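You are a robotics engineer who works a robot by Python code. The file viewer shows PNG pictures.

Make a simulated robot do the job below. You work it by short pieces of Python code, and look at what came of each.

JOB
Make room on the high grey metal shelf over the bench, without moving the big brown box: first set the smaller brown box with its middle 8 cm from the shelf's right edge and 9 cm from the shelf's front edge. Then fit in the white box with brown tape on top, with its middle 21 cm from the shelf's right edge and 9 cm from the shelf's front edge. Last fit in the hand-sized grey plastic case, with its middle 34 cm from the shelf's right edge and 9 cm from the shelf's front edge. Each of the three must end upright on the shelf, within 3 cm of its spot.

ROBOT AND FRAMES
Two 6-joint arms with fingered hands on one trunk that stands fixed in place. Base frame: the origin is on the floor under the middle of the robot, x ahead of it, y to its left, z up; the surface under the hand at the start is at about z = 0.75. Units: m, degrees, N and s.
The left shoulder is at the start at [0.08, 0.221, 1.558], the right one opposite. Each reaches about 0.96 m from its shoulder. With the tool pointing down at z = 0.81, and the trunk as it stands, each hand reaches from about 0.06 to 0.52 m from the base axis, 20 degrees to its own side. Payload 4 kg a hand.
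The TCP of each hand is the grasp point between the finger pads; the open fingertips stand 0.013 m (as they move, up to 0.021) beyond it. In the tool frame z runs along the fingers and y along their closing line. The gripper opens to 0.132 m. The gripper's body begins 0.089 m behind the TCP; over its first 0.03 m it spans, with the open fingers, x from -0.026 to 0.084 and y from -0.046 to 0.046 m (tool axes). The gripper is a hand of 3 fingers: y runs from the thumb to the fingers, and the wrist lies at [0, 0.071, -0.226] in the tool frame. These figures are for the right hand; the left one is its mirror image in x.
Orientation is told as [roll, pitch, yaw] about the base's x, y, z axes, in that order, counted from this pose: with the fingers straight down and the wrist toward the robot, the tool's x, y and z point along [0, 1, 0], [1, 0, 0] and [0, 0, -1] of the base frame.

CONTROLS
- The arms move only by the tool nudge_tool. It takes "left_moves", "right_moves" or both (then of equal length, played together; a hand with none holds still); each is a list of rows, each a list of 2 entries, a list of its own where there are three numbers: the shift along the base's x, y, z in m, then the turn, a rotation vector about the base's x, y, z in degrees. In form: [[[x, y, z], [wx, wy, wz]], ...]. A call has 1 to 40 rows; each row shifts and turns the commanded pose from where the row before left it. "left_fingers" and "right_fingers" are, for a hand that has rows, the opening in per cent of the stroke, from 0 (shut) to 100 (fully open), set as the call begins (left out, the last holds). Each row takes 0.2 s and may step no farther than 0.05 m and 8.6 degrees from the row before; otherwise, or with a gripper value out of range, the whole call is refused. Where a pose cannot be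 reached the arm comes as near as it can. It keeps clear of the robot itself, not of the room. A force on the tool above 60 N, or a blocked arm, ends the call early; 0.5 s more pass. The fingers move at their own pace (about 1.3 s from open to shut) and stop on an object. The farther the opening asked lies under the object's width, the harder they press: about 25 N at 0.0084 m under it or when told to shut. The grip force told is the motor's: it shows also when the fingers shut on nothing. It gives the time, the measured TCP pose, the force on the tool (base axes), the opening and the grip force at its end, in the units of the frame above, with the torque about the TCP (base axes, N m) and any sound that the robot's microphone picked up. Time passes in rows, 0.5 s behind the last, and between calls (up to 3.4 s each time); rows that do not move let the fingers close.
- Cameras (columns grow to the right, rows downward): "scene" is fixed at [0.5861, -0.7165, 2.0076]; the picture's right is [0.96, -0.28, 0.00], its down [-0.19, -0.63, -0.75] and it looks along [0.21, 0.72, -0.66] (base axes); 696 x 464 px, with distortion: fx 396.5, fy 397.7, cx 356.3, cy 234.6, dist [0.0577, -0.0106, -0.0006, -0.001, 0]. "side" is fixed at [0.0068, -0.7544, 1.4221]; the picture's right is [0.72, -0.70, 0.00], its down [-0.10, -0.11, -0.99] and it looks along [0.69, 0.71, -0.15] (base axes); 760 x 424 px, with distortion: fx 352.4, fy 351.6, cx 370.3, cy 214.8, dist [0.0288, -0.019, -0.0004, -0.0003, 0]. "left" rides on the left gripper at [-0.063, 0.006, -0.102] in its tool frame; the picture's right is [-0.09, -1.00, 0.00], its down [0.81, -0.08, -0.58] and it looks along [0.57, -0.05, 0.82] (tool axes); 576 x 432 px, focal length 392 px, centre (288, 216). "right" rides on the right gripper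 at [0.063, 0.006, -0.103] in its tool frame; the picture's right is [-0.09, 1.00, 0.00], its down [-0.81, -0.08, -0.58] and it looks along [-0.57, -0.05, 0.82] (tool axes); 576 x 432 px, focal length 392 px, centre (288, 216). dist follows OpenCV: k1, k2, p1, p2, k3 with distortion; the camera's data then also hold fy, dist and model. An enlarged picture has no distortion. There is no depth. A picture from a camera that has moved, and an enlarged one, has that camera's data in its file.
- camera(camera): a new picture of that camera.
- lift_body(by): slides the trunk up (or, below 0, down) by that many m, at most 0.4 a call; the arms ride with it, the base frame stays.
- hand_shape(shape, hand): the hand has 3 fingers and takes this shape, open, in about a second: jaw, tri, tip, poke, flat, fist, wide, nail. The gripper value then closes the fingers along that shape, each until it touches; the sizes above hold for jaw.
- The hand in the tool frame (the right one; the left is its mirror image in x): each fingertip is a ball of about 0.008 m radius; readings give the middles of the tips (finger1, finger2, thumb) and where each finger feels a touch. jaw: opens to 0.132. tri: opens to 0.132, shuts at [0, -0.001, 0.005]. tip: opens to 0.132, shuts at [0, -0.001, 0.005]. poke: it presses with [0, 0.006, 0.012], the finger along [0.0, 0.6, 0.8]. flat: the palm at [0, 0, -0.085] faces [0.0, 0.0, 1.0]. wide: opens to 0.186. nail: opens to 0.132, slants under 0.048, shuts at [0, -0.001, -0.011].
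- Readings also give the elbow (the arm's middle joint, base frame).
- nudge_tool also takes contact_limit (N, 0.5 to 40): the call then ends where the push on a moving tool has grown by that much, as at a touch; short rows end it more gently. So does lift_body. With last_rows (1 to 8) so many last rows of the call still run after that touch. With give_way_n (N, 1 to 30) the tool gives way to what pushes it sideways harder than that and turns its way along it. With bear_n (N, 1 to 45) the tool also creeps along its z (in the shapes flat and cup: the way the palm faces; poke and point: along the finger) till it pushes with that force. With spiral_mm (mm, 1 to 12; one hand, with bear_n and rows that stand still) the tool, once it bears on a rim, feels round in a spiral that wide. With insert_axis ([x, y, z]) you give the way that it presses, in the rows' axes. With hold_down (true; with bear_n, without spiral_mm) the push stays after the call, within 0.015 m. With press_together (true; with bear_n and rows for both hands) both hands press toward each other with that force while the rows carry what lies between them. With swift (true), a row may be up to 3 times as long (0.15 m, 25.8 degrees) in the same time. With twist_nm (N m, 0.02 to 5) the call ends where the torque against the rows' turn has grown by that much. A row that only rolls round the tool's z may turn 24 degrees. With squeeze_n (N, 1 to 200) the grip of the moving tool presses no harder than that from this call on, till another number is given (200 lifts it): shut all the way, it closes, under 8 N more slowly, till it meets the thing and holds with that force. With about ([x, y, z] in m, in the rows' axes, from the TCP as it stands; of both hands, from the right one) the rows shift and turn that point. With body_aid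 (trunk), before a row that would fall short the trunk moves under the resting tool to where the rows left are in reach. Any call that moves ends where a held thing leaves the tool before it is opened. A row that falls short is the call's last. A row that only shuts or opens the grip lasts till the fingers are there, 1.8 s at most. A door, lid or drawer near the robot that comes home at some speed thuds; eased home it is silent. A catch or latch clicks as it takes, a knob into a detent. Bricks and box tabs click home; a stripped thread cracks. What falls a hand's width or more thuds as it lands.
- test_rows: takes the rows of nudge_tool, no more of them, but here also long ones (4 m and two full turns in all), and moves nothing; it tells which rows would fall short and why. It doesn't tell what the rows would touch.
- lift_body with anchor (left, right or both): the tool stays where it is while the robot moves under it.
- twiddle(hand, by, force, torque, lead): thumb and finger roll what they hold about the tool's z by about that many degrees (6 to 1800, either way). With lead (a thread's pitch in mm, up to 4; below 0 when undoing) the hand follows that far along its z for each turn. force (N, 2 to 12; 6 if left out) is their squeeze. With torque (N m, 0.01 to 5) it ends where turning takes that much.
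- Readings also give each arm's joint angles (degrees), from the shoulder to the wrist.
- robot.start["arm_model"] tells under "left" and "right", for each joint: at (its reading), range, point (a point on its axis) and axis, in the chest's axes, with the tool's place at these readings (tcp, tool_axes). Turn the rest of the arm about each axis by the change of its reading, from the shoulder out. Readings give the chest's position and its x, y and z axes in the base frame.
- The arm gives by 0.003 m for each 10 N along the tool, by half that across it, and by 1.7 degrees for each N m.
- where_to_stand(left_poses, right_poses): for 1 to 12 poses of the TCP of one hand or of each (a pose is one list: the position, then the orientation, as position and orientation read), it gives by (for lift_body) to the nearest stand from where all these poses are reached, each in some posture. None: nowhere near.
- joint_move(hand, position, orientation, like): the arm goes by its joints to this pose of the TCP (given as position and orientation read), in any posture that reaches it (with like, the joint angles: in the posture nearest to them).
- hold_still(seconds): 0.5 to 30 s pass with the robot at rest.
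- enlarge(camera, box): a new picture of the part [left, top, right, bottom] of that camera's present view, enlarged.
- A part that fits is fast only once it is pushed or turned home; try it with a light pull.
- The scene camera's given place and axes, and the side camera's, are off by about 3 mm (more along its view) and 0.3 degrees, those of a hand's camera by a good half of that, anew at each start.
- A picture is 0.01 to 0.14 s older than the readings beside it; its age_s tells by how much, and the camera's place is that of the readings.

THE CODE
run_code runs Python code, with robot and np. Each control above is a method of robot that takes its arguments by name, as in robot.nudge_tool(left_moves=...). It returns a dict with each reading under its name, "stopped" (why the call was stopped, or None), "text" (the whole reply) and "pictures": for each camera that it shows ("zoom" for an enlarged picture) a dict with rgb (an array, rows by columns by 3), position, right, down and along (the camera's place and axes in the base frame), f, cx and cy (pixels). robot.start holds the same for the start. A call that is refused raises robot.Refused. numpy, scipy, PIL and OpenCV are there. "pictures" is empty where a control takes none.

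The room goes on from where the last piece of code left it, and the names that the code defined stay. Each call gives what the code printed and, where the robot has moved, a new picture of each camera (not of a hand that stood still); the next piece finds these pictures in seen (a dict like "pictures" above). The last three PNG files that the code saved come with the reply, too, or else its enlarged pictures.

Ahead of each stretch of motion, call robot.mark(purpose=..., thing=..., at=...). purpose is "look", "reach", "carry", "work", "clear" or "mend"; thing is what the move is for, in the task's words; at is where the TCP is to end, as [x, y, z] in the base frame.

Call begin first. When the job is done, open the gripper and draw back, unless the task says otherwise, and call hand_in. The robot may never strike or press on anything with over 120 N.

Request:
begin()

```text
The code runs in /workdir/runs/start0.
time_s: 0.0
left_position: [0.6003, 0.2205, 0.9417]
left_orientation: [0.1, 0.0, 0.0]
left_force: [-0.1, -0.4, -0.5]
left_wrist_torque: [-0.02, -0.01, 0.0]
left_grip_width: 0.1319
left_gripper_force: 0.1
left_shape: jaw
left_fingertips: [[-0.0123, 0.0745, 0.0046], [0.0125, 0.0734, 0.0055], [-0.0006, -0.0751, 0.0036]]
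left_joint angles: [0.0, 38.8, 0.0, 37.2, 0.0, -115.8, 0.0]
left_elbow: [0.3435, 0.2234, 1.2892]
right_position: [0.6006, -0.2204, 0.9424]
right_orientation: [0.0, 0.2, 0.0]
right_force: [0.7, 1.1, -0.5]
right_wrist_torque: [-0.01, 0.01, 0.0]
right_grip_width: 0.132
right_gripper_force: 0.1
right_shape: jaw
right_fingertips: [[0.0121, 0.0742, 0.0052], [-0.012, 0.0737, 0.0048], [-0.0003, -0.0747, 0.0034]]
right_joint angles: [0.0, 38.8, 0.0, 37.3, 0.0, -115.9, 0.0]
right_elbow: [0.3474, -0.2215, 1.2914]
trunk travel left (down, up): [-0.811, 0.029]
chest position: [0.0056, 0.0004, 1.5581]
chest axes: [[1.0, 0.0, -0.0036], [0.0, 1.0, 0.0], [0.0036, 0.0, 1.0]]
at 0 s; pictures: scene, right, left, side
```

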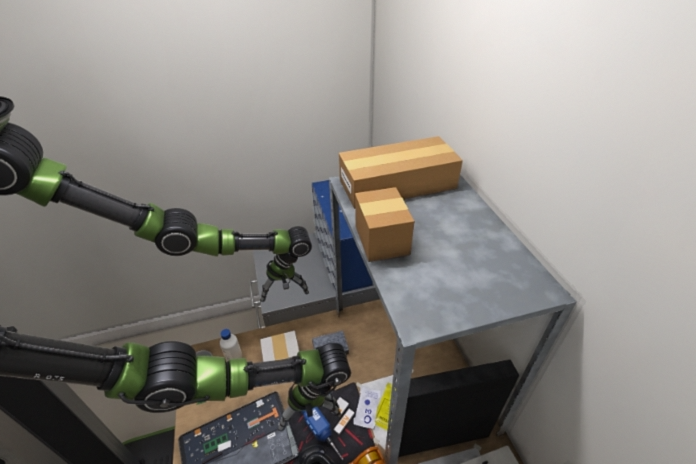

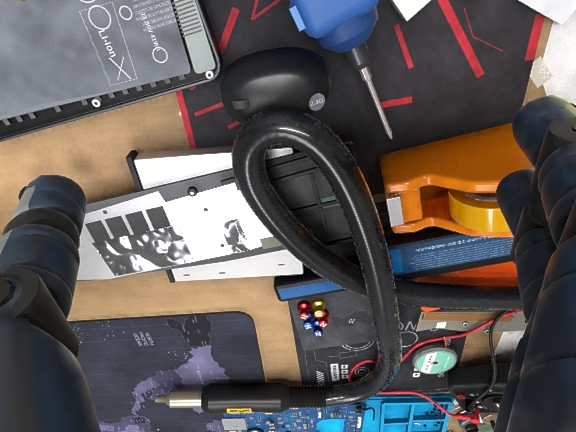

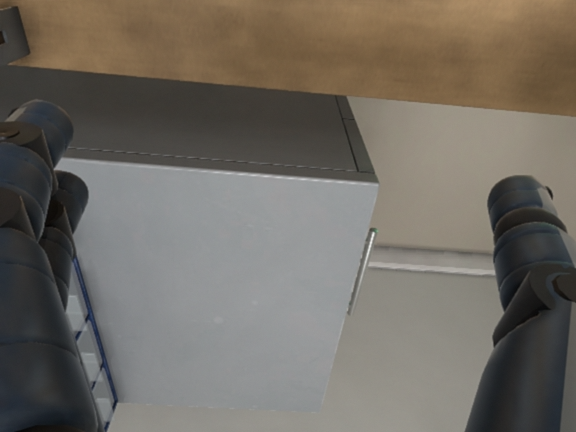

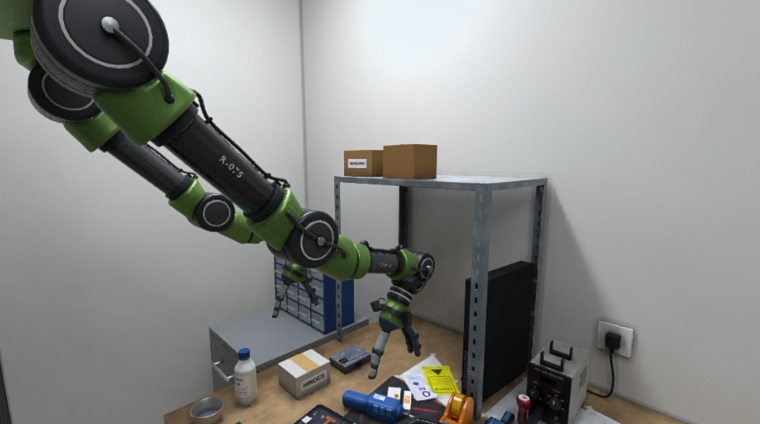

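```python
from PIL import Image
import cv2, json
print(robot.start.keys())
for k,v in robot.start['pictures'].items():
    print(k,{a:(b if a!='rgb' else b.shape) for a,b in v.items()})
print(robot.start['arm_model'])
def save(p,name):
    Image.fromarray(np.asarray(p['rgb']).astype(np.uint8)).save(name)
Z={}
def zoom(cam,box,name):
    r=robot.enlarge(camera=cam,box=box)
    p=r['pictures']['zoom']; Z[name]=p
    save(p,name+'.png')
    print(name,{a:(b if a!='rgb' else b.shape) for a,b in p.items()})
    return p
zoom('scene',[310,120,490,280],'s1')
zoom('scene',[200,300,400,440],'s2')
zoom('side',[220,320,400,424],'d1')
```

```text
dict_keys(['stopped', 'text', 'time_s', 'left_position', 'left_orientation', 'left_force', 'left_wrist_torque', 'left_grip_width', 'left_gripper_force', 'left_shape', 'left_fingertips', 'left_joint angles', 'left_elbow', 'right_position', 'right_orientation', 'right_force', 'right_wrist_torque', 'right_grip_width', 'right_gripper_force', 'right_shape', 'right_fingertips', 'right_joint angles', 'right_elbow', 'trunk travel left (down, up)', 'chest position', 'chest axes', 'pictures', 'arm_model'])
scene {'position': array([ 0.5861, -0.7165,  2.0076]), 'right': array([ 0.9595, -0.2818,  0.    ]), 'down': array([-0.1865, -0.6349, -0.7497]), 'along': array([ 0.2113,  0.7193, -0.6618]), 'f': 396.5, 'cx': 356.3, 'cy': 234.6, 'fy': 397.7, 'dist': array([ 0.0577, -0.0106, -0.0006, -0.001 ,  0.    ]), 'model': 'radial', 'age_s': 0.101, 'rgb': (464, 696, 3)}
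right {'position': array([ 0.6071, -0.1577,  1.0451]), 'right': array([ 0.9956, -0.0932, -0.0017]), 'down': array([-0.0753, -0.8144,  0.5755]), 'along': array([-0.0551, -0.5728, -0.8179]), 'f': 392.1, 'cx': 288.0, 'cy': 216.0, 'age_s': 0.041, 'rgb': (432, 576, 3)}
left {'position': array([0.6067, 0.1576, 1.0461]), 'right': array([-9.957e-01, -9.180e-02,  9.000e-04]), 'down': array([-0.0746,  0.8143,  0.5757]), 'along': array([-0.0536,  0.5732, -0.8178]), 'f': 392.1, 'cx': 288.0, 'cy': 216.0, 'age_s': 0.045, 'rgb': (432, 576, 3)}
side {'position': array([ 0.0068, -0.7544,  1.4221]), 'right': array([ 0.7178, -0.6963,  0.    ]), 'down': array([-0.1036, -0.1068, -0.9889]), 'along': array([ 0.6885,  0.7098, -0.1488]), 'f': 352.4, 'cx': 370.3, 'cy': 214.8, 'fy': 351.6, 'dist': array([ 0.0288, -0.019 , -0.0004, -0.0003,  0.    ]), 'model': 'radial', 'age_s': 0.08, 'rgb': (424, 760, 3)}
{'left': {'at': [-0.01, 38.77, 0.0, 37.24, -0.02, -115.85, -0.01], 'range': [[-107.0, 107.0], [-66.0, 124.0], [0.0, 0.0], [2.0, 147.0], [-164.0, 164.0], [-115.0, 115.0], [-172.0, 172.0]], 'point': [[0.074, 0.2208, 0.104], [0.0744, 0.2208, 0.0004], [0.1452, 0.2208, -0.0871], [0.3397, 0.2208, -0.2673], [0.437, 0.2208, -0.3302], [0.6629, 0.2207, -0.3856], [0.6182, 0.2208, -0.4395]], 'axis': [[-0.0036, 0.0, 1.0], [-0.0002, -1.0, 0.0], [0.0, 0.0, 0.0], [-0.0002, -1.0, 0.0], [-0.9712, 0.0001, 0.2383], [-0.0002, -1.0, -0.0003], [0.6378, -0.0003, 0.7702]], 'slides': [False, False, False, False, False, False, False], 'tcp': [0.5936, 0.2208, -0.6117], 'tool_axes': [[0.0004, 1.0, 0.0001], [1.0, -0.0004, 0.0064], [0.0064, 0.0001, -1.0]]}, 'right': {'at': [0.0, 38.75, 0.0, 37.33, 0.0, -115.95, 0.0], 'range': [[-107.0, 107.0], [-66.0, 124.0], [0.0, 0.0], [2.0, 147.0], [-164.0, 164.0], [-115.0, 115.0], [-172.0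, 172.0]], 'point': [[0.074, -0.2208, 0.104], [0.0744, -0.2208, 0.0004], [0.1451, -0.2208, -0.0871], [0.3397, -0.2208, -0.2673], [0.437, -0.2208, -0.3301], [0.6629, -0.2209, -0.3853], [0.6183, -0.2209, -0.4392]], 'axis': [[0.0036, 0.0, -1.0], [-0.0001, -1.0, 0.0], [0.0, 0.0, 0.0], [-0.0001, -1.0, 0.0], [0.9715, 0.0, -0.237], [0.0, -1.0, 0.0001], [-0.6382, 0.0, -0.7699]], 'slides': [False, False, False, False, False, False, False], 'tcp': [0.5936, -0.2209, -0.6113], 'tool_axes': [[0.0, 1.0, -0.0001], [1.0, 0.0, 0.006], [0.006, -0.0001, -1.0]]}}
s1 {'position': array([ 0.5861, -0.7165,  2.0076]), 'right': array([ 0.9595, -0.2818,  0.    ]), 'down': array([-0.1865, -0.6349, -0.7497]), 'along': array([ 0.2113,  0.7193, -0.6618]), 'f': 1147.5, 'cx': 222.3, 'cy': 328.7, 'age_s': 0.101, 'rgb': (460, 696, 3)}
s2 {'position': array([ 0.5861, -0.7165,  2.0076]), 'right': array([ 0.9595, -0.2818,  0.    ]), 'down': array([-0.1865, -0.6349, -0.7497]), 'along': array([ 0.2113,  0.7193, -0.6618]), 'f': 1326.5, 'cx': 533.5, 'cy': -216.2, 'age_s': 0.101, 'rgb': (460, 696, 3)}
d1 {'position': array([ 0.0068, -0.7544,  1.4221]), 'right': array([ 0.7178, -0.6963,  0.    ]), 'down': array([-0.1036, -0.1068, -0.9889]), 'along': array([ 0.6885,  0.7098, -0.1488]), 'f': 1436.9, 'cx': 623.9, 'cy': -427.4, 'age_s': 0.08, 'rgb': (422, 760, 3)}
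at 0 s; pictures: s1.png, s2.png, d1.png
```

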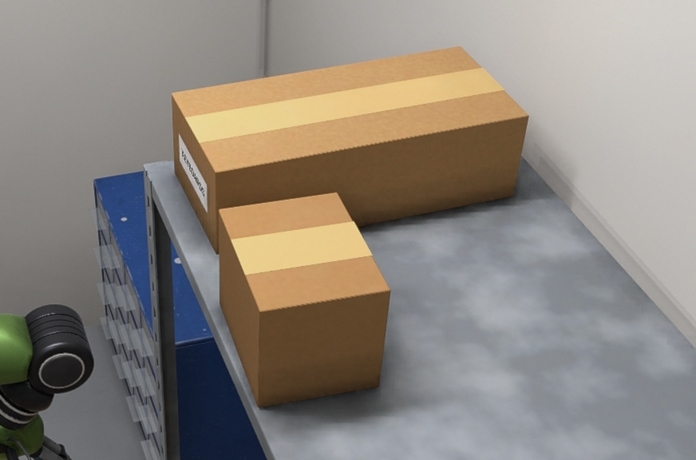

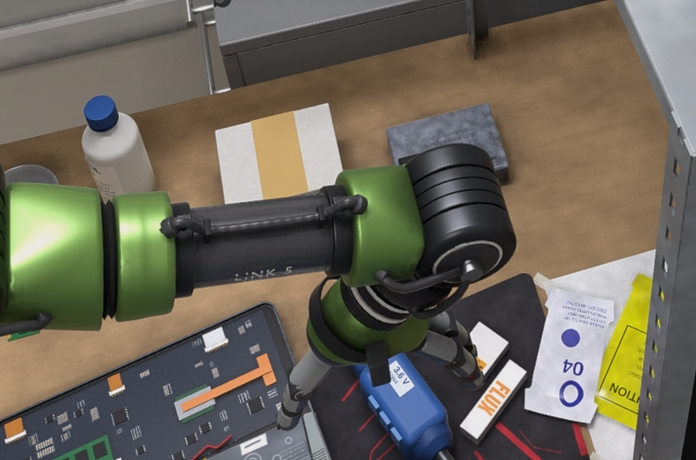

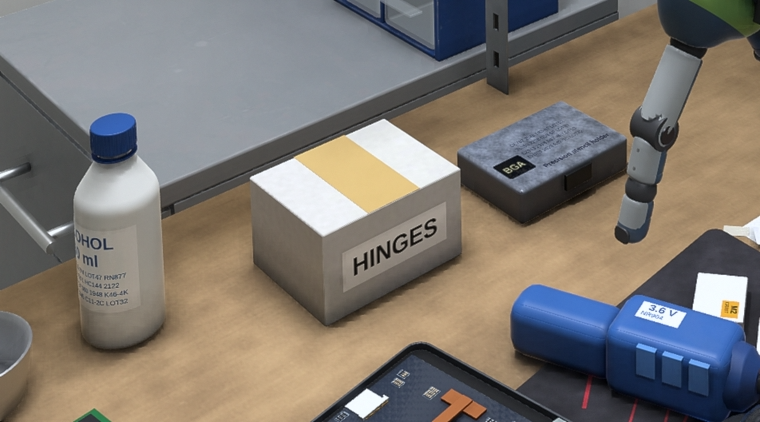

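```python
zoom('side',[325,130,455,200],'d2')
zoom('side',[440,160,570,230],'d3')
zoom('scene',[380,260,600,400],'s3')
```

```text
d2 {'position': array([ 0.0068, -0.7544,  1.4221]), 'right': array([ 0.7178, -0.6963,  0.    ]), 'down': array([-0.1036, -0.1068, -0.9889]), 'along': array([ 0.6885,  0.7098, -0.1488]), 'f': 2061.7, 'cx': 264.9, 'cy': 502.2, 'age_s': 0.08, 'rgb': (422, 760, 3)}
d3 {'position': array([ 0.0068, -0.7544,  1.4221]), 'right': array([ 0.7178, -0.6963,  0.    ]), 'down': array([-0.1036, -0.1068, -0.9889]), 'along': array([ 0.6885,  0.7098, -0.1488]), 'f': 2080.2, 'cx': -411.0, 'cy': 327.4, 'age_s': 0.08, 'rgb': (422, 760, 3)}
s3 {'position': array([ 0.5861, -0.7165,  2.0076]), 'right': array([ 0.9595, -0.2818,  0.    ]), 'down': array([-0.1865, -0.6349, -0.7497]), 'along': array([ 0.2113,  0.7193, -0.6618]), 'f': 1278.5, 'cx': -76.2, 'cy': -74.0, 'age_s': 0.101, 'rgb': (460, 696, 3)}
at 0 s; pictures: d2.png, d3.png, s3.png
```

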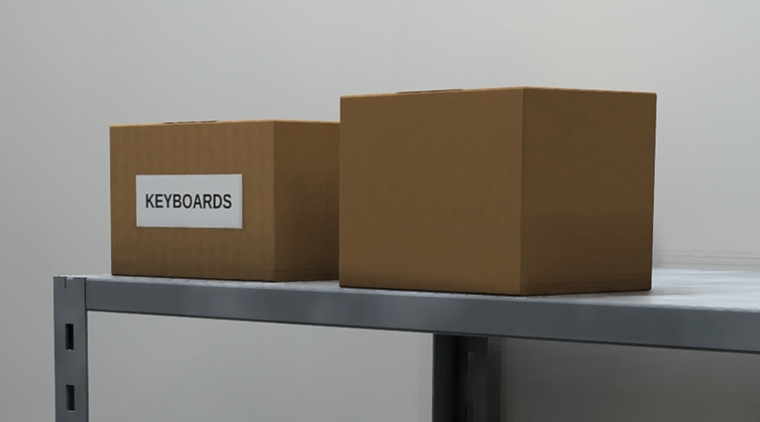

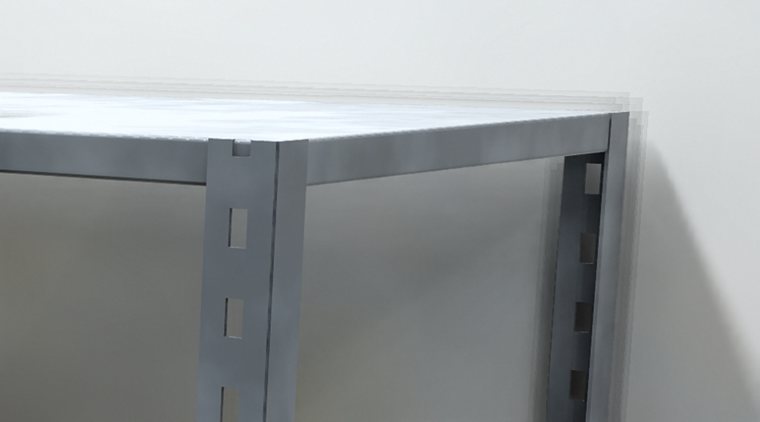

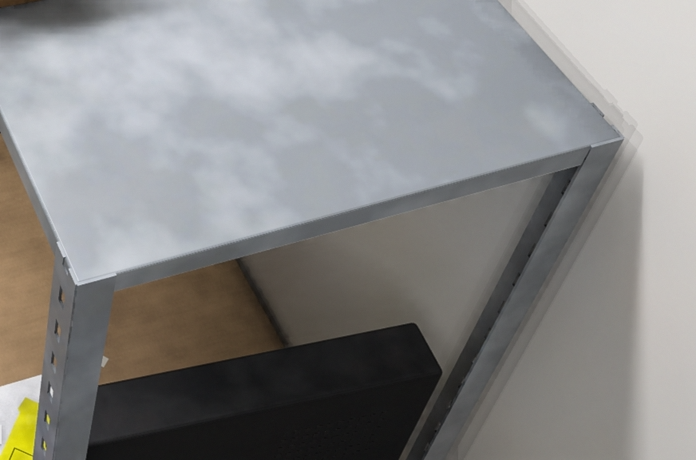

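```python
def ray(p,u,v):
    if 'dist' in p and p['dist'] is not None:
        K=np.array([[p['f'],0,p['cx']],[0,p.get('fy',p['f']),p['cy']],[0,0,1]])
        x,y=cv2.undistortPoints(np.array([[[u,v]]],float),K,np.array(p['dist'],float))[0,0]
    else:
        x=(u-p['cx'])/p['f']; y=(v-p['cy'])/p.get('fy',p['f'])
    d=np.array(p['right'])*x+np.array(p['down'])*y+np.array(p['along'])
    return np.array(p['position'],float),d/np.linalg.norm(d)
def tri(*obs):
    A=np.zeros((3,3));b=np.zeros(3);rs=[]
    for p,u,v in obs:
        if isinstance(p,str): p=Z[p]
        o,d=ray(p,u,v);M=np.eye(3)-np.outer(d,d);A+=M;b+=M@o;rs.append((o,M))
    X=np.linalg.solve(A,b)
    return X.round(4),[round(float(np.linalg.norm(M@(X-o))),4) for o,M in rs]
def onz(p,u,v,z):
    if isinstance(p,str): p=Z[p]
    o,d=ray(p,u,v);return (o+d*(z-o[2])/d[2]).round(4)
def proj(p,X):
    if isinstance(p,str): p=Z[p]
    D=np.array(X,float)-np.array(p['position']);x=D@p['right'];y=D@p['down'];z=D@p['along']
    x/=z;y/=z
    if 'dist' in p and p['dist'] is not None:
        k1,k2,p1,p2,k3=p['dist'];r2=x*x+y*y;g=1+k1*r2+k2*r2*r2+k3*r2**3
        x,y=x*g+2*p1*x*y+p2*(r2+2*x*x),y*g+p1*(r2+2*y*y)+2*p2*x*y
    return np.array([p['f']*x+p['cx'],p.get('fy',p['f'])*y+p['cy']])
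print('shelf FR',tri(('s3',79,281),('d3',277,141)))
print('shelf BR',tri(('s3',623,139),('d3',629,112)))
print('shelf FL',tri(('s1',144,165),('d2',54,277)))
print('small top FR',tri(('s1',259,311),('d2',524,87)))
print('small top BR',tri(('s1',390,290),('d2',657,93)))
print('small top FL',tri(('s1',219,210),('d2',340,97)))
print('small bot FR',tri(('s1',259,407),('d2',521,295)))
print('small bot BR',tri(('s1',380,386),('d2',651,290)))
print('big top FR',tri(('s1',216,172),('d2',274,120)))
print('big top FL',tri(('s1',172,94),('d2',110,126)))
print('white top far left(-x,+y)',tri(('s2',215,130),('d1',251,177)))
print('white top (+x,+y)',tri(('s2',329,103),('d1',385,119)))
print('case top (-x,+y)',tri(('s2',387,128),('d1',458,151)))
print('case top (+x,+y)',tri(('s2',487,103),('d1',563,101)))
print('case top (+x,-y)',tri(('s2',509,167),('d1',628,138)))
```

```text
shelf FR (array([ 0.7879, -0.3453,  1.372 ]), [0.0005, 0.0005])
shelf BR (array([ 1.1556, -0.3476,  1.3722]), [0.002, 0.002])
shelf FL (array([0.7841, 0.2311, 1.3722]), [0.0013, 0.0013])
small top FR (array([ 0.7882, -0.1242,  1.4718]), [0.0009, 0.0009])
small top BR (array([ 0.8874, -0.1297,  1.4722]), [0.0013, 0.0013])
small top FL (array([0.7955, 0.0035, 1.4715]), [0.0008, 0.0008])
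small bot FR (array([ 0.7903, -0.1235,  1.3732]), [0.0005, 0.0005])
small bot BR (array([ 0.8895, -0.1283,  1.3727]), [0.0009, 0.0009])
big top FR (array([0.8123, 0.07  , 1.4618]), [0.001, 0.001])
big top FL (array([0.8092, 0.2068, 1.4617]), [0.0011, 0.0011])
white top far left(-x,+y) (array([0.4926, 0.1411, 0.824 ]), [0.0, 0.0])
white top (+x,+y) (array([0.612 , 0.142 , 0.8225]), [0.0002, 0.0002])
case top (-x,+y) (array([0.6678, 0.122 , 0.781 ]), [0.0004, 0.0004])
case top (+x,+y) (array([0.7797, 0.12  , 0.7833]), [0.0013, 0.0013])
case top (+x,-y) (array([0.7812, 0.0391, 0.781 ]), [0.0, 0.0])
at 0 s; pictures: none, as the robot has not moved
```

```python
zoom('side',[340,240,460,390],'h1')
zoom('scene',[240,220,330,310],'h2')
zoom('side',[255,245,335,325],'h3')
```

```text
h1 {'position': array([ 0.0068, -0.7544,  1.4221]), 'right': array([ 0.7178, -0.6963,  0.    ]), 'down': array([-0.1036, -0.1068, -0.9889]), 'along': array([ 0.6885,  0.7098, -0.1488]), 'f': 994.1, 'cx': 296.4, 'cy': -71.2, 'age_s': 0.08, 'rgb': (422, 760, 3)}
h2 {'position': array([ 0.5861, -0.7165,  2.0076]), 'right': array([ 0.9595, -0.2818,  0.    ]), 'down': array([-0.1865, -0.6349, -0.7497]), 'along': array([ 0.2113,  0.7193, -0.6618]), 'f': 2035.9, 'cx': 712.0, 'cy': 74.6, 'age_s': 0.101, 'rgb': (460, 696, 3)}
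h3 {'position': array([ 0.0068, -0.7544,  1.4221]), 'right': array([ 0.7178, -0.6963,  0.    ]), 'down': array([-0.1036, -0.1068, -0.9889]), 'along': array([ 0.6885,  0.7098, -0.1488]), 'f': 1857.1, 'cx': 775.4, 'cy': -159.0, 'age_s': 0.08, 'rgb': (422, 760, 3)}
at 0 s; pictures: h1.png, h2.png, h3.png
```

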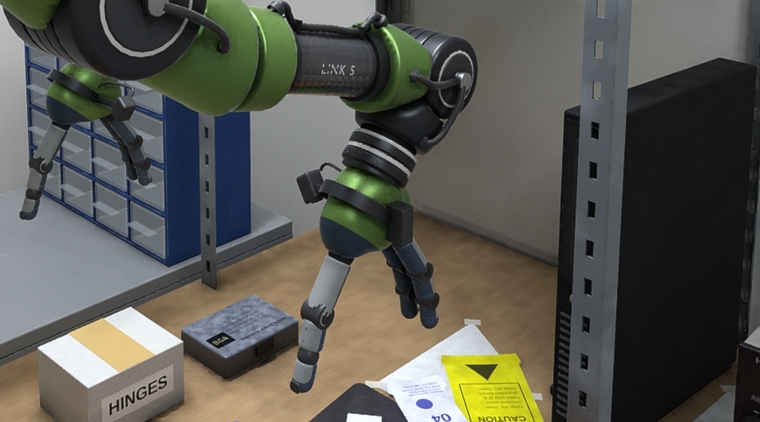

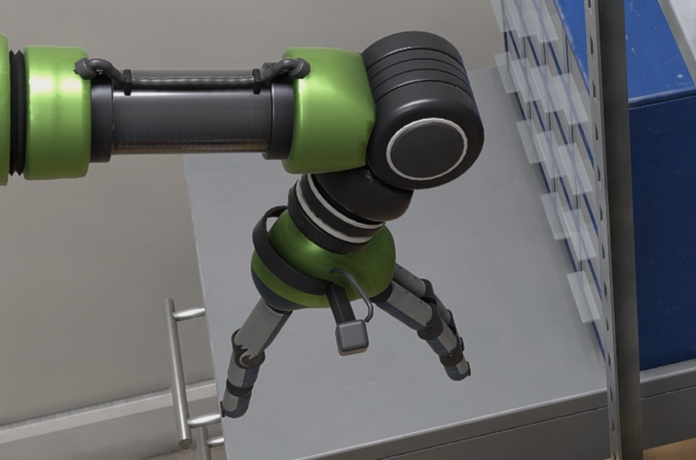

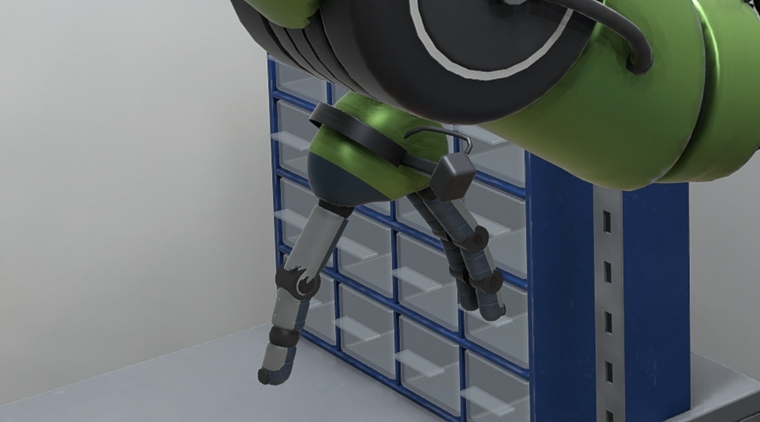

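```python
def ony(p,u,v,y):
    if isinstance(p,str): p=Z[p]
    o,d=ray(p,u,v);return (o+d*(y-o[1])/d[1]).round(4)
T=np.array([0.6003,0.2205,0.9417])
for n,(u,v) in dict(tbase=(335,207),tj1=(298,282),tj2=(284,337),ttip=(274,374)).items():
    X=ony('h3',u,v,0.2205)-T; print(n,'tool y',X[0].round(3),'tool z',-X[2].round(3))
for n,(u,v) in dict(fbase=(440,195),fj1=(475,238),fj2=(488,282),ftip=(493,310)).items():
    X=ony('h3',u,v,0.2205-0.012)-T; print(n,'tool y',X[0].round(3),'tool z',-X[2].round(3))
for n,(u,v) in dict(tbase=(277,305),tj1=(247,350),tj2=(238,387),ttip=(234,408)).items():
    X=ony('h2',u,v,0.2205)-T; print(n,'tool y',X[0].round(3),'tool z',-X[2].round(3))
for n,(u,v) in dict(fbase=(385,290),fj1=(430,326),fj2=(451,353),ftip=(460,370)).items():
    X=ony('h2',u,v,0.2205-0.012)-T; print(n,'tool y',X[0].round(3),'tool z',-X[2].round(3))
print('white top', [onz('d1',u,v,0.8235) for u,v in [(251,177),(385,119),(460,167),(324,236)]])
print('white bot', [onz('d1',u,v,0.75) for u,v in [(253,262),(461,255),(327,325)]])
print('case top', [onz('d1',u,v,0.781) for u,v in [(458,151),(563,101),(628,138),(523,192)]])
print('case bot', [onz('d1',u,v,0.75) for u,v in [(459,183),(524,224)]])
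print('small top', [onz('s1',u,v,1.472) for u,v in [(259,311),(390,290),(337,192),(219,210)]])
print('big top', [onz('s1',u,v,1.462) for u,v in [(216,172),(529,115),(460,46),(172,94)]])
print('bottle cap',tri(('s2',99,107),('d1',113,125)))
zoom('side',[320,335,380,380],'c1')
zoom('side',[270,340,340,405],'w1')
zoom('scene',[250,320,360,375],'w2')
```

```text
tbase tool y -0.025 tool z -0.088
tj1 tool y -0.052 tool z -0.047
tj2 tool y -0.063 tool z -0.015
ttip tool y -0.071 tool z 0.006
fbase tool y 0.043 tool z -0.082
fj1 tool y 0.069 tool z -0.047
fj2 tool y 0.078 tool z -0.014
ftip tool y 0.082 tool z 0.006
tbase tool y -0.034 tool z -0.077
tj1 tool y -0.059 tool z -0.041
tj2 tool y -0.07 tool z -0.007
ttip tool y -0.075 tool z 0.013
fbase tool y 0.036 tool z -0.083
fj1 tool y 0.061 tool z -0.04
fj2 tool y 0.073 tool z -0.009
ftip tool y 0.077 tool z 0.011
white top [array([0.4929, 0.1418, 0.8235]), array([0.611 , 0.1409, 0.8235]), array([0.6117, 0.045 , 0.8235]), array([0.4922, 0.0424, 0.8235])]
white bot [array([0.4959, 0.1496, 0.75  ]), array([0.6131, 0.0477, 0.75  ]), array([0.4967, 0.0499, 0.75  ])]
case top [array([0.6679, 0.1216, 0.781 ]), array([0.7824, 0.1214, 0.781 ]), array([0.7812, 0.0391, 0.781 ]), array([0.6684, 0.0401, 0.781 ])]
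case bot [array([0.6709, 0.125 , 0.75  ]), array([0.6727, 0.0445, 0.75  ])]
small top [array([ 0.7878, -0.1234,  1.472 ]), array([ 0.8872, -0.1279,  1.472 ]), array([8.943e-01, 9.000e-04, 1.472e+00]), array([0.795 , 0.0039, 1.472 ])]
big top [array([0.8119, 0.0711, 1.462 ]), array([1.1111, 0.0799, 1.462 ]), array([1.1076, 0.2182, 1.462 ]), array([0.8086, 0.2079, 1.462 ])]
bottle cap (array([0.392 , 0.142 , 0.9043]), [0.0003, 0.0003])
c1 {'position': array([ 0.0068, -0.7544,  1.4221]), 'right': array([ 0.7178, -0.6963,  0.    ]), 'down': array([-0.1036, -0.1068, -0.9889]), 'along': array([ 0.6885,  0.7098, -0.1488]), 'f': 3327.1, 'cx': 570.5, 'cy': -1134.0, 'age_s': 0.08, 'rgb': (422, 760, 3)}
w1 {'position': array([ 0.0068, -0.7544,  1.4221]), 'right': array([ 0.7178, -0.6963,  0.    ]), 'down': array([-0.1036, -0.1068, -0.9889]), 'along': array([ 0.6885,  0.7098, -0.1488]), 'f': 2300.1, 'cx': 803.6, 'cy': -815.2, 'age_s': 0.08, 'rgb': (422, 760, 3)}
w2 {'position': array([ 0.5861, -0.7165,  2.0076]), 'right': array([ 0.9595, -0.2818,  0.    ]), 'down': array([-0.1865, -0.6349, -0.7497]), 'along': array([ 0.2113,  0.7193, -0.6618]), 'f': 2525.2, 'cx': 672.0, 'cy': -482.5, 'age_s': 0.101, 'rgb': (460, 696, 3)}
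at 0 s; pictures: c1.png, w1.png, w2.png
```

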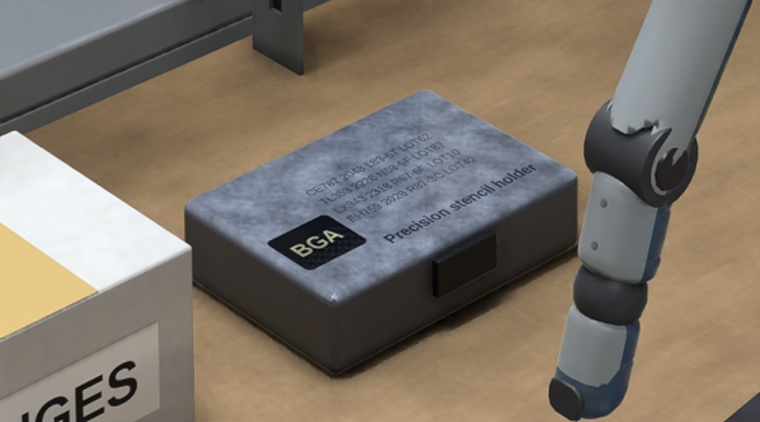

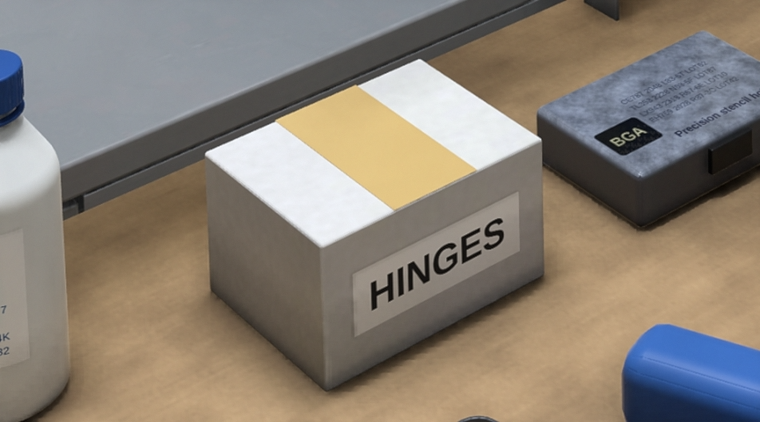

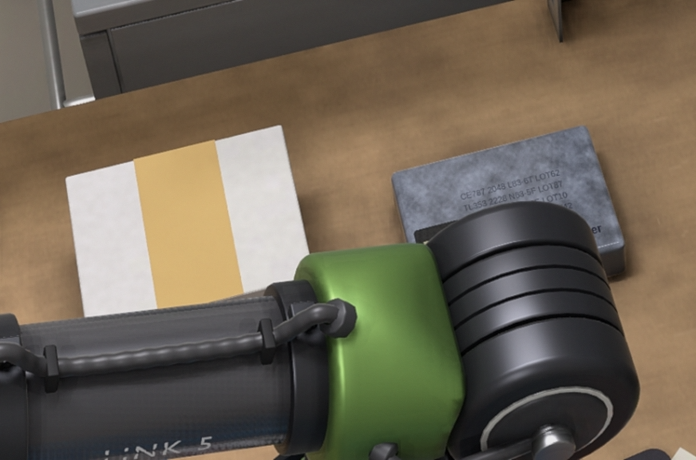

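```python
from scipy.spatial.transform import Rotation as Rot, Slerp
from scipy.optimize import least_squares
from scipy.interpolate import CubicSpline, PchipInterpolator
R0=Rot.from_matrix(np.array([[0,1,0],[1,0,0],[0,0,-1.]]).T)
def R_of(rpy): return Rot.from_euler('xyz',rpy,degrees=True)*R0
def rpy_of(R): return (R*R0.inv()).as_euler('xyz',degrees=True)
def G(hand,lean,yaw=0):
    s=-90 if hand=='right' else 90
    return Rot.from_euler('z',yaw,degrees=True)*Rot.from_euler('y',-lean,degrees=True)*Rot.from_euler('z',s,degrees=True)*R0
AM=robot.start['arm_model']
S=dict(robot.start)
def fk(hand,q,chest=None):
    m=AM[hand]; R=Rot.identity(); t=np.zeros(3); pts=[]
    if chest is None: chest=np.array(S['chest position'])
    C=np.array(robot.start['chest axes']).T
    for i in range(7):
        p=np.array(m['point'][i]); a=np.array(m['axis'][i])
        pts.append(chest+C@(R.apply(p)+t))
        if np.linalg.norm(a)<.5: continue
        r=Rot.from_rotvec(a/np.linalg.norm(a)*np.radians(q[i]-m['at'][i]))
        t=t+R.apply(p-r.apply(p)); R=R*r
    return chest+C@(R.apply(m['tcp'])+t), Rot.from_matrix(C@R.as_matrix()@np.array(m['tool_axes']).T), np.array(pts)
idx=[0,1,3,4,5,6]
def ik(hand,P,R,q0,chest=None):
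    q=np.array(q0,float)
    def f(x):
        q[idx]=x; p,r,_=fk(hand,q,chest)
        return np.r_[p-P,0.2*(r*R.inv()).as_rotvec()]
    s=least_squares(f,np.array(q0,float)[idx]); q[idx]=s.x
    return q.copy(),np.linalg.norm(s.fun)
print(fk('right',S['right_joint angles'])[0])
def pose(hand): return np.array(S[hand+'_position']),R_of(S[hand+'_orientation'])
def path(P0,Rs,way,vmax=0.04,wmax=7.0,ramp=3,n=None):
    # smooth path through waypoints [(pos,Rot)], eased at both ends; gives poses after each row
    Ps=np.array([P0]+[w[0] for w in way],float); RR=[Rs]+[w[1] for w in way]
    d=[max(np.linalg.norm(Ps[i+1]-Ps[i])/vmax,np.degrees((RR[i+1]*RR[i].inv()).magnitude())/wmax,1e-3) for i in range(len(way))]
    s=np.r_[0,np.cumsum(d)]
    sp=PchipInterpolator(s,Ps) if len(way)>1 else (lambda u: Ps[0]+np.outer(u/s[-1],Ps[1]-Ps[0]))
    rv=np.array([(r*Rs.inv()).as_rotvec() for r in RR])
    sr=PchipInterpolator(s,rv) if len(way)>1 else (lambda u: np.outer(u/s[-1],rv[1]))
    N=n or int(np.ceil(s[-1]+ramp))
    w=np.array([min(1,(k+1)/(ramp+1),(N-k)/(ramp+1)) for k in range(N)])
    u=np.cumsum(w)/w.sum()*s[-1]
    return [(p,Rot.from_rotvec(r)*Rs) for p,r in zip(sp(u),sr(u))]
def rows_of(P0,Rs,poses):
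    rows=[];p=np.array(P0);r=Rs
    for P,R in poses:
        rows.append([(P-p).round(5).tolist(),np.degrees((R*r.inv()).as_rotvec()).round(3).tolist()]);p=P;r=R
    return rows
def check(hand,poses,q0=None,chest=None,every=1):
    q=q0 if q0 is not None else S[hand+'_joint angles']
    for i,(P,R) in enumerate(poses):
        q,e=ik(hand,P,R,q,chest)
        pts=fk(hand,q,chest)[2]
        if i%every==0 or i==len(poses)-1: print(i,P.round(3),q[idx].round(0),'err %.4f'%e,'elbow',pts[3].round(2),'wrist',pts[5].round(2))
    return q
P0,Rr=pose('right')
Rb=G('right',30,-3)
zb=Rb.apply([0,0,1])
gb=np.array([0.839,-0.0616,1.460])
pre=gb-0.075*zb
mid=Slerp([0,1],Rot.concatenate([Rr,Rb]))
way=[(np.array([0.61,-0.19,1.15]),mid(0.6)),(np.array([0.655,-0.13,1.40]),Rb),(np.array([0.725,-0.08,1.53]),Rb),(pre,Rb)]
ps=path(P0,Rr,way,vmax=0.042,wmax=7.5)
q=check('right',ps)
rows=rows_of(P0,Rr,ps)
print(len(rows),max(np.linalg.norm(r[0]) for r in rows),max(np.linalg.norm(r[1]) for r in rows))
print(robot.test_rows(right_moves=rows)['text'])
print('targets')
check('right',[(gb,Rb),(np.array([0.875,-0.271,1.48]),G('right',30)),(np.array([0.875,-0.129,1.42]),G('right',30)),(np.array([0.875,-0.129,1.52]),G('right',30)),(np.array([0.6,-0.0,1.1]),G('right',30)),(np.array([0.552,0.093,0.80]),G('right',30))],q)
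```

```text
[ 0.5975511  -0.22050004  0.944921  ]
0 [ 0.601 -0.22   0.947] [   0.   39.   37.    1. -116.    1.] err 0.0000 elbow [ 0.35 -0.22  1.29] wrist [ 0.67 -0.22  1.17]
1 [ 0.601 -0.22   0.957] [   1.   37.   43.    5. -119.    5.] err 0.0000 elbow [ 0.34 -0.23  1.28] wrist [ 0.67 -0.23  1.18]
2 [ 0.601 -0.218  0.973] [   2.   34.   51.    9. -122.   10.] err 0.0000 elbow [ 0.32 -0.23  1.27] wrist [ 0.66 -0.24  1.2 ]
3 [ 0.602 -0.215  0.997] [   3.   31.   60.   16. -125.   18.] err 0.0000 elbow [ 0.31 -0.23  1.26] wrist [ 0.65 -0.25  1.23]
4 [ 0.603 -0.212  1.022] [   4.   29.   68.   22. -126.   27.] err 0.0000 elbow [ 0.29 -0.24  1.25] wrist [ 0.64 -0.26  1.25]
5 [ 0.604 -0.208  1.048] [   5.   27.   76.   29. -127.   36.] err 0.0000 elbow [ 0.28 -0.24  1.24] wrist [ 0.62 -0.27  1.28]
6 [ 0.605 -0.203  1.077] [   5.   25.   82.   34. -127.   45.] err 0.0000 elbow [ 0.27 -0.24  1.24] wrist [ 0.61 -0.27  1.3 ]
7 [ 0.607 -0.198  1.106] [   6.   24.   89.   39. -126.   55.] err 0.0000 elbow [ 0.27 -0.24  1.23] wrist [ 0.6  -0.27  1.33]
8 [ 0.609 -0.192  1.137] [   6.   24.   94.   43. -124.   64.] err 0.0000 elbow [ 0.27 -0.24  1.23] wrist [ 0.58 -0.27  1.36]
9 [ 0.612 -0.186  1.17 ] [   5.   24.  100.   46. -122.   72.] err 0.0000 elbow [ 0.27 -0.24  1.23] wrist [ 0.57 -0.27  1.39]
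10 [ 0.616 -0.179  1.206] [   5.   24.  105.   48. -119.   82.] err 0.0000 elbow [ 0.27 -0.24  1.23] wrist [ 0.56 -0.26  1.42]
11 [ 0.622 -0.17   1.247] [   4.   26.  110.   48. -116.   91.] err 0.0000 elbow [ 0.28 -0.23  1.24] wrist [ 0.54 -0.25  1.46]
12 [ 0.629 -0.16   1.288] [   2.   29.  113.   46. -114.  100.] err 0.0000 elbow [ 0.29 -0.23  1.25] wrist [ 0.54 -0.24  1.49]
13 [ 0.637 -0.15   1.33 ] [  -0.   33.  115.   44. -113.  108.] err 0.0000 elbow [ 0.31 -0.22  1.26] wrist [ 0.53 -0.22  1.53]
14 [ 0.647 -0.139  1.371] [  -2.   37.  114.   42. -113.  113.] err 0.0000 elbow [ 0.34 -0.21  1.28] wrist [ 0.53 -0.2   1.57]
15 [ 0.658 -0.127  1.409] [  -4.   43.  112.   41. -114.  117.] err 0.0000 elbow [ 0.36 -0.2   1.31] wrist [ 0.54 -0.19  1.6 ]
16 [ 0.671 -0.115  1.453] [  -5.   50.  108.   40. -116.  119.] err 0.0000 elbow [ 0.39 -0.19  1.35] wrist [ 0.55 -0.18  1.65]
17 [ 0.689 -0.101  1.496] [  -6.   57.  102.   40. -116.  120.] err 0.0000 elbow [ 0.41 -0.18  1.39] wrist [ 0.57 -0.17  1.69]
18 [ 0.711 -0.087  1.525] [  -8.   63.   94.   38. -115.  119.] err 0.0000 elbow [ 0.43 -0.17  1.42] wrist [ 0.59 -0.15  1.72]
19 [ 0.738 -0.075  1.53 ] [  -8.   66.   87.   36. -111.  117.] err 0.0000 elbow [ 0.43 -0.17  1.44] wrist [ 0.62 -0.14  1.73]
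20 [ 0.767 -0.067  1.529] [  -9.   68.   79.   35. -107.  114.] err 0.0000 elbow [ 0.44 -0.16  1.46] wrist [ 0.65 -0.13  1.72]
21 [ 0.79  -0.062  1.527] [  -9.   71.   73.   34. -103.  111.] err 0.0000 elbow [ 0.44 -0.16  1.47] wrist [ 0.67 -0.13  1.72]
22 [ 0.802 -0.06   1.525] [  -9.   72.   69.   34. -101.  110.] err 0.0000 elbow [ 0.44 -0.16  1.48] wrist [ 0.69 -0.12  1.72]
23 0.04869060895080283 8.083515386266052
right hand would fall short: row 1, 2, 3, 4, 5, 6, 7, 8, 9, 10, 11, 12, 13, 14, 15, 16, 17, 18, 20, 21, 22, 23 (row 1: joint 5 at its end (1 is at the shoulder); short by 0.005 m and 2.0 degrees; another posture of the arm reaches the last pose; with body_aid the robot looks for a place from which the rows are in reach)
right fingertips at the last pose, as now bent (base frame): [[0.808, -0.135, 1.528], [0.787, -0.134, 1.517], [0.805, 0.014, 1.523]]
targets
0 [ 0.839 -0.062  1.46 ] [ -8.  69.  61.  34. -93. 104.] err 0.0000 elbow [ 0.44 -0.17  1.46] wrist [ 0.72 -0.13  1.66]
1 [ 0.875 -0.271  1.48 ] [ 10.  81.  38.  45. -96.  83.] err 0.0000 elbow [ 0.45 -0.29  1.54] wrist [ 0.76 -0.34  1.68]
2 [ 0.875 -0.129  1.42 ] [ -2.  72.  49.  39. -89.  91.] err 0.0000 elbow [ 0.45 -0.21  1.48] wrist [ 0.76 -0.2   1.62]
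3 [ 0.875 -0.129  1.52 ] [ -2.  84.  40.  39. -92.  94.] err 0.0000 elbow [ 0.46 -0.21  1.56] wrist [ 0.76 -0.2   1.72]
4 [ 0.6 -0.   1.1] [-20.  10. 103.  29. -74. 101.] err 0.0000 elbow [ 0.18 -0.18  1.2 ] wrist [ 0.49 -0.07  1.3 ]
5 [0.552 0.093 0.8  ] [-34.  22.  32.  66. -20.  56.] err 0.0000 elbow [ 0.23 -0.12  1.23] wrist [0.44 0.02 1.  ]
at 0 s; pictures: scene, side
```

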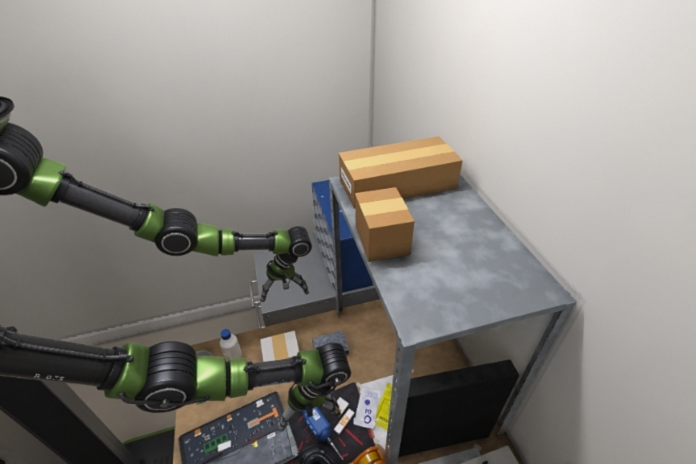

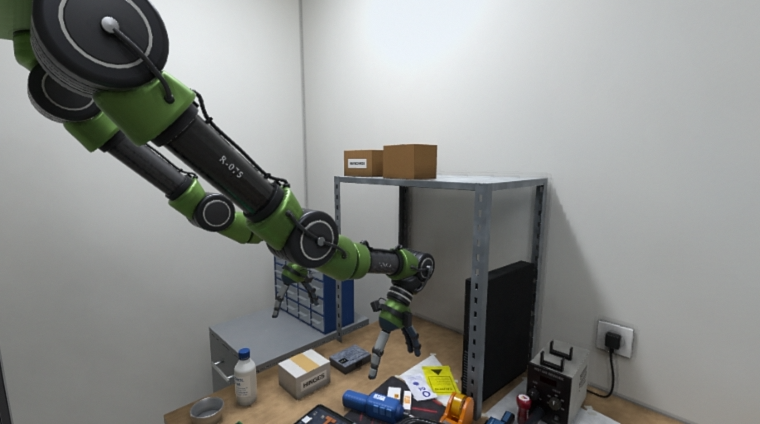

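```python
def GG(hand,lean,turn,yaw=0):
    s=-turn if hand=='right' else turn
    return Rot.from_euler('z',yaw,degrees=True)*Rot.from_euler('y',-lean,degrees=True)*Rot.from_euler('z',s,degrees=True)*R0
way=[(np.array([0.615,-0.21,1.00]),GG('right',14,22)),(np.array([0.65,-0.18,1.17]),GG('right',31,65)),(np.array([0.685,-0.13,1.38]),G('right',34,-3)),(np.array([0.735,-0.08,1.515]),G('right',32,-3)),(pre,Rb)]
ps=path(P0,Rr,way,vmax=0.040,wmax=7.3)
q=check('right',ps)
rows=rows_of(P0,Rr,ps)
print(len(rows),max(np.linalg.norm(r[0]) for r in rows),max(np.linalg.norm(r[1]) for r in rows))
print(robot.test_rows(right_moves=rows)['text'])
```

```text
0 [ 0.601 -0.22   0.946] [   0.   39.   37.    1. -115.    1.] err 0.0000 elbow [ 0.35 -0.22  1.29] wrist [ 0.67 -0.22  1.17]
1 [ 0.603 -0.219  0.952] [   0.   36.   44.    3. -117.    4.] err 0.0000 elbow [ 0.33 -0.22  1.28] wrist [ 0.66 -0.22  1.18]
2 [ 0.606 -0.217  0.963] [   1.   32.   53.    6. -118.    9.] err 0.0000 elbow [ 0.31 -0.22  1.26] wrist [ 0.65 -0.23  1.2 ]
3 [ 0.61  -0.214  0.98 ] [   1.   29.   62.   11. -119.   16.] err 0.0000 elbow [ 0.29 -0.23  1.25] wrist [ 0.64 -0.23  1.21]
4 [ 0.615 -0.21   0.998] [   2.   26.   69.   15. -119.   22.] err 0.0000 elbow [ 0.28 -0.23  1.24] wrist [ 0.62 -0.24  1.23]
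5 [ 0.619 -0.207  1.019] [   2.   25.   75.   19. -119.   30.] err 0.0000 elbow [ 0.27 -0.23  1.23] wrist [ 0.61 -0.24  1.25]
6 [ 0.624 -0.203  1.043] [   3.   23.   81.   24. -117.   37.] err 0.0000 elbow [ 0.26 -0.23  1.23] wrist [ 0.6  -0.24  1.27]
7 [ 0.63  -0.198  1.068] [   3.   22.   87.   28. -116.   44.] err 0.0000 elbow [ 0.25 -0.23  1.22] wrist [ 0.59 -0.25  1.3 ]
8 [ 0.636 -0.194  1.096] [   3.   21.   92.   32. -113.   52.] err 0.0000 elbow [ 0.25 -0.23  1.22] wrist [ 0.58 -0.25  1.32]
9 [ 0.642 -0.188  1.126] [   3.   20.   97.   35. -111.   59.] err 0.0000 elbow [ 0.25 -0.23  1.22] wrist [ 0.57 -0.25  1.34]
10 [ 0.647 -0.183  1.157] [   3.   21.  100.   38. -109.   67.] err 0.0000 elbow [ 0.25 -0.23  1.22] wrist [ 0.56 -0.25  1.37]
11 [ 0.653 -0.176  1.189] [   3.   22.  103.   40. -108.   74.] err 0.0000 elbow [ 0.26 -0.23  1.23] wrist [ 0.56 -0.24  1.4 ]
12 [ 0.659 -0.168  1.225] [   2.   24.  106.   41. -107.   83.] err 0.0000 elbow [ 0.27 -0.23  1.23] wrist [ 0.55 -0.24  1.43]
13 [ 0.665 -0.16   1.265] [   1.   27.  109.   41. -106.   91.] err 0.0000 elbow [ 0.28 -0.22  1.24] wrist [ 0.55 -0.23  1.46]
14 [ 0.671 -0.15   1.305] [  -1.   31.  110.   40. -105.   99.] err 0.0000 elbow [ 0.3  -0.22  1.25] wrist [ 0.55 -0.22  1.5 ]
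15 [ 0.678 -0.14   1.345] [  -2.   35.  111.   39. -106.  106.] err 0.0000 elbow [ 0.33 -0.21  1.27] wrist [ 0.55 -0.2   1.53]
16 [ 0.686 -0.129  1.383] [  -3.   40.  109.   38. -107.  110.] err 0.0000 elbow [ 0.35 -0.2   1.3 ] wrist [ 0.56 -0.19  1.57]
17 [ 0.695 -0.117  1.425] [  -5.   46.  106.   38. -109.  112.] err 0.0000 elbow [ 0.38 -0.2   1.33] wrist [ 0.57 -0.18  1.61]
18 [ 0.707 -0.103  1.468] [  -6.   53.  102.   38. -111.  115.] err 0.0000 elbow [ 0.4  -0.19  1.36] wrist [ 0.58 -0.17  1.66]
19 [ 0.721 -0.089  1.502] [  -7.   59.   96.   37. -111.  116.] err 0.0000 elbow [ 0.42 -0.18  1.4 ] wrist [ 0.6  -0.15  1.69]
20 [ 0.741 -0.077  1.517] [  -8.   63.   89.   36. -109.  115.] err 0.0000 elbow [ 0.43 -0.17  1.42] wrist [ 0.62 -0.14  1.71]
21 [ 0.768 -0.068  1.523] [  -9.   67.   81.   35. -106.  113.] err 0.0000 elbow [ 0.44 -0.17  1.45] wrist [ 0.65 -0.13  1.72]
22 [ 0.79  -0.062  1.525] [  -9.   70.   73.   34. -103.  111.] err 0.0000 elbow [ 0.44 -0.16  1.47] wrist [ 0.67 -0.13  1.72]
23 [ 0.802 -0.06   1.525] [  -9.   72.   69.   34. -101.  110.] err 0.0000 elbow [ 0.44 -0.16  1.48] wrist [ 0.69 -0.12  1.72]
24 0.04648486743016484 7.865440610671471
right hand would fall short: row 2, 3, 4, 5, 6, 7, 8, 9, 10, 11, 12, 13, 14, 15, 16, 17, 18, 19, 20, 22, 23, 24 (row 2: joint 5 at its end (1 is at the shoulder); short by 0.006 m and 3.0 degrees; another posture of the arm reaches the last pose; with body_aid the robot looks for a place from which the rows are in reach)
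right fingertips at the last pose, as now bent (base frame): [[0.809, -0.135, 1.528], [0.788, -0.134, 1.516], [0.806, 0.015, 1.523]]
at 0 s; pictures: scene, side
```

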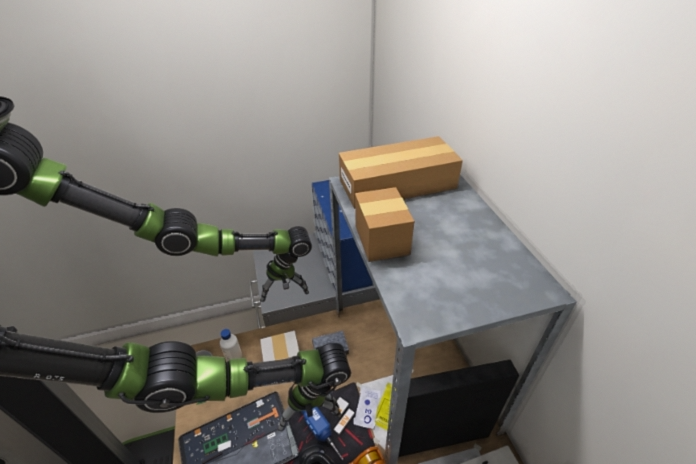

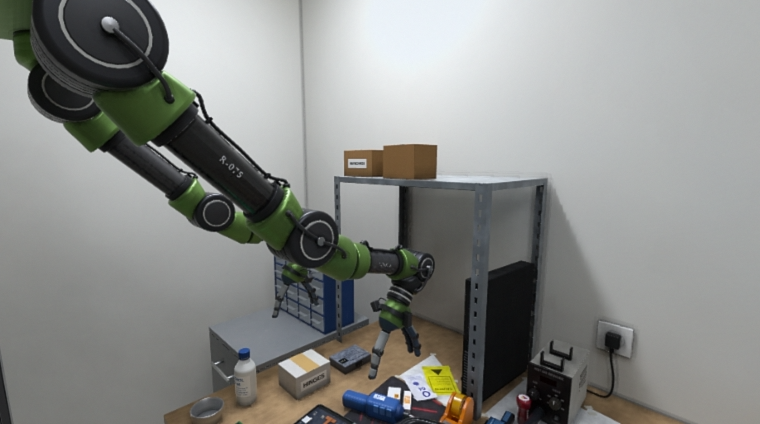

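```python
way=[(np.array([0.635,-0.21,0.975]),GG('right',17,15)),(np.array([0.665,-0.185,1.13]),GG('right',34,58)),(np.array([0.695,-0.13,1.37]),G('right',38,-3)),(np.array([0.745,-0.08,1.515]),G('right',34,-3)),(pre,Rb)]
ps=path(P0,Rr,way,vmax=0.040,wmax=7.3)
q=check('right',ps,every=2)
rows=rows_of(P0,Rr,ps)
print(len(rows),max(np.linalg.norm(r[0]) for r in rows),max(np.linalg.norm(r[1]) for r in rows))
r=robot.test_rows(right_moves=rows);print(r['text'],r.keys())
print(robot.where_to_stand(right_poses=[list(pre)+list(rpy_of(Rb)),list(gb)+list(rpy_of(Rb)),[0.875,-0.271,1.48]+list(rpy_of(G('right',30)))])['text'])
```

```text
0 [ 0.604 -0.22   0.944] [   0.   39.   36.    1. -114.    1.] err 0.0000 elbow [ 0.35 -0.22  1.29] wrist [ 0.67 -0.22  1.17]
2 [ 0.619 -0.216  0.954] [   0.   33.   50.    4. -114.    6.] err 0.0000 elbow [ 0.32 -0.22  1.27] wrist [ 0.65 -0.22  1.19]
4 [ 0.637 -0.209  0.979] [   1.   28.   63.   11. -112.   16.] err 0.0000 elbow [ 0.29 -0.22  1.24] wrist [ 0.63 -0.23  1.21]
6 [ 0.647 -0.202  1.016] [   2.   24.   75.   19. -110.   28.] err 0.0000 elbow [ 0.27 -0.23  1.23] wrist [ 0.61 -0.24  1.25]
8 [ 0.656 -0.195  1.065] [   3.   21.   86.   27. -108.   41.] err 0.0000 elbow [ 0.25 -0.23  1.22] wrist [ 0.59 -0.24  1.29]
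10 [ 0.664 -0.187  1.121] [   3.   20.   95.   34. -105.   56.] err 0.0000 elbow [ 0.25 -0.23  1.22] wrist [ 0.57 -0.25  1.33]
12 [ 0.672 -0.174  1.186] [   2.   22.  102.   39. -103.   71.] err 0.0000 elbow [ 0.26 -0.23  1.23] wrist [ 0.56 -0.24  1.39]
14 [ 0.68  -0.157  1.264] [   0.   26.  108.   40. -101.   89.] err 0.0000 elbow [ 0.28 -0.22  1.24] wrist [ 0.55 -0.22  1.45]
16 [ 0.69  -0.137  1.343] [  -2.   33.  111.   38. -101.  102.] err 0.0000 elbow [ 0.32 -0.21  1.27] wrist [ 0.55 -0.2   1.52]
18 [ 0.705 -0.116  1.421] [  -5.   44.  107.   37. -106.  109.] err 0.0000 elbow [ 0.37 -0.2   1.32] wrist [ 0.56 -0.18  1.6 ]
20 [ 0.729 -0.092  1.497] [  -7.   58.   97.   36. -109.  113.] err 0.0000 elbow [ 0.41 -0.18  1.39] wrist [ 0.6  -0.16  1.68]
22 [ 0.77  -0.069  1.522] [  -9.   67.   81.   35. -106.  112.] err 0.0000 elbow [ 0.43 -0.17  1.44] wrist [ 0.65 -0.13  1.71]
24 [ 0.802 -0.06   1.525] [  -9.   72.   69.   34. -101.  110.] err 0.0000 elbow [ 0.44 -0.16  1.48] wrist [ 0.69 -0.12  1.72]
25 0.04478646558950594 7.594064853555045
every row is in reach
right fingertips at the last pose, as now bent (base frame): [[0.808, -0.135, 1.529], [0.787, -0.133, 1.517], [0.805, 0.015, 1.523]] dict_keys(['stopped', 'text', 'every row is in reach', 'right fingertips at the last pose, as now bent (base frame)', 'pictures'])
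by: None
at 0 s; pictures: scene, side
```

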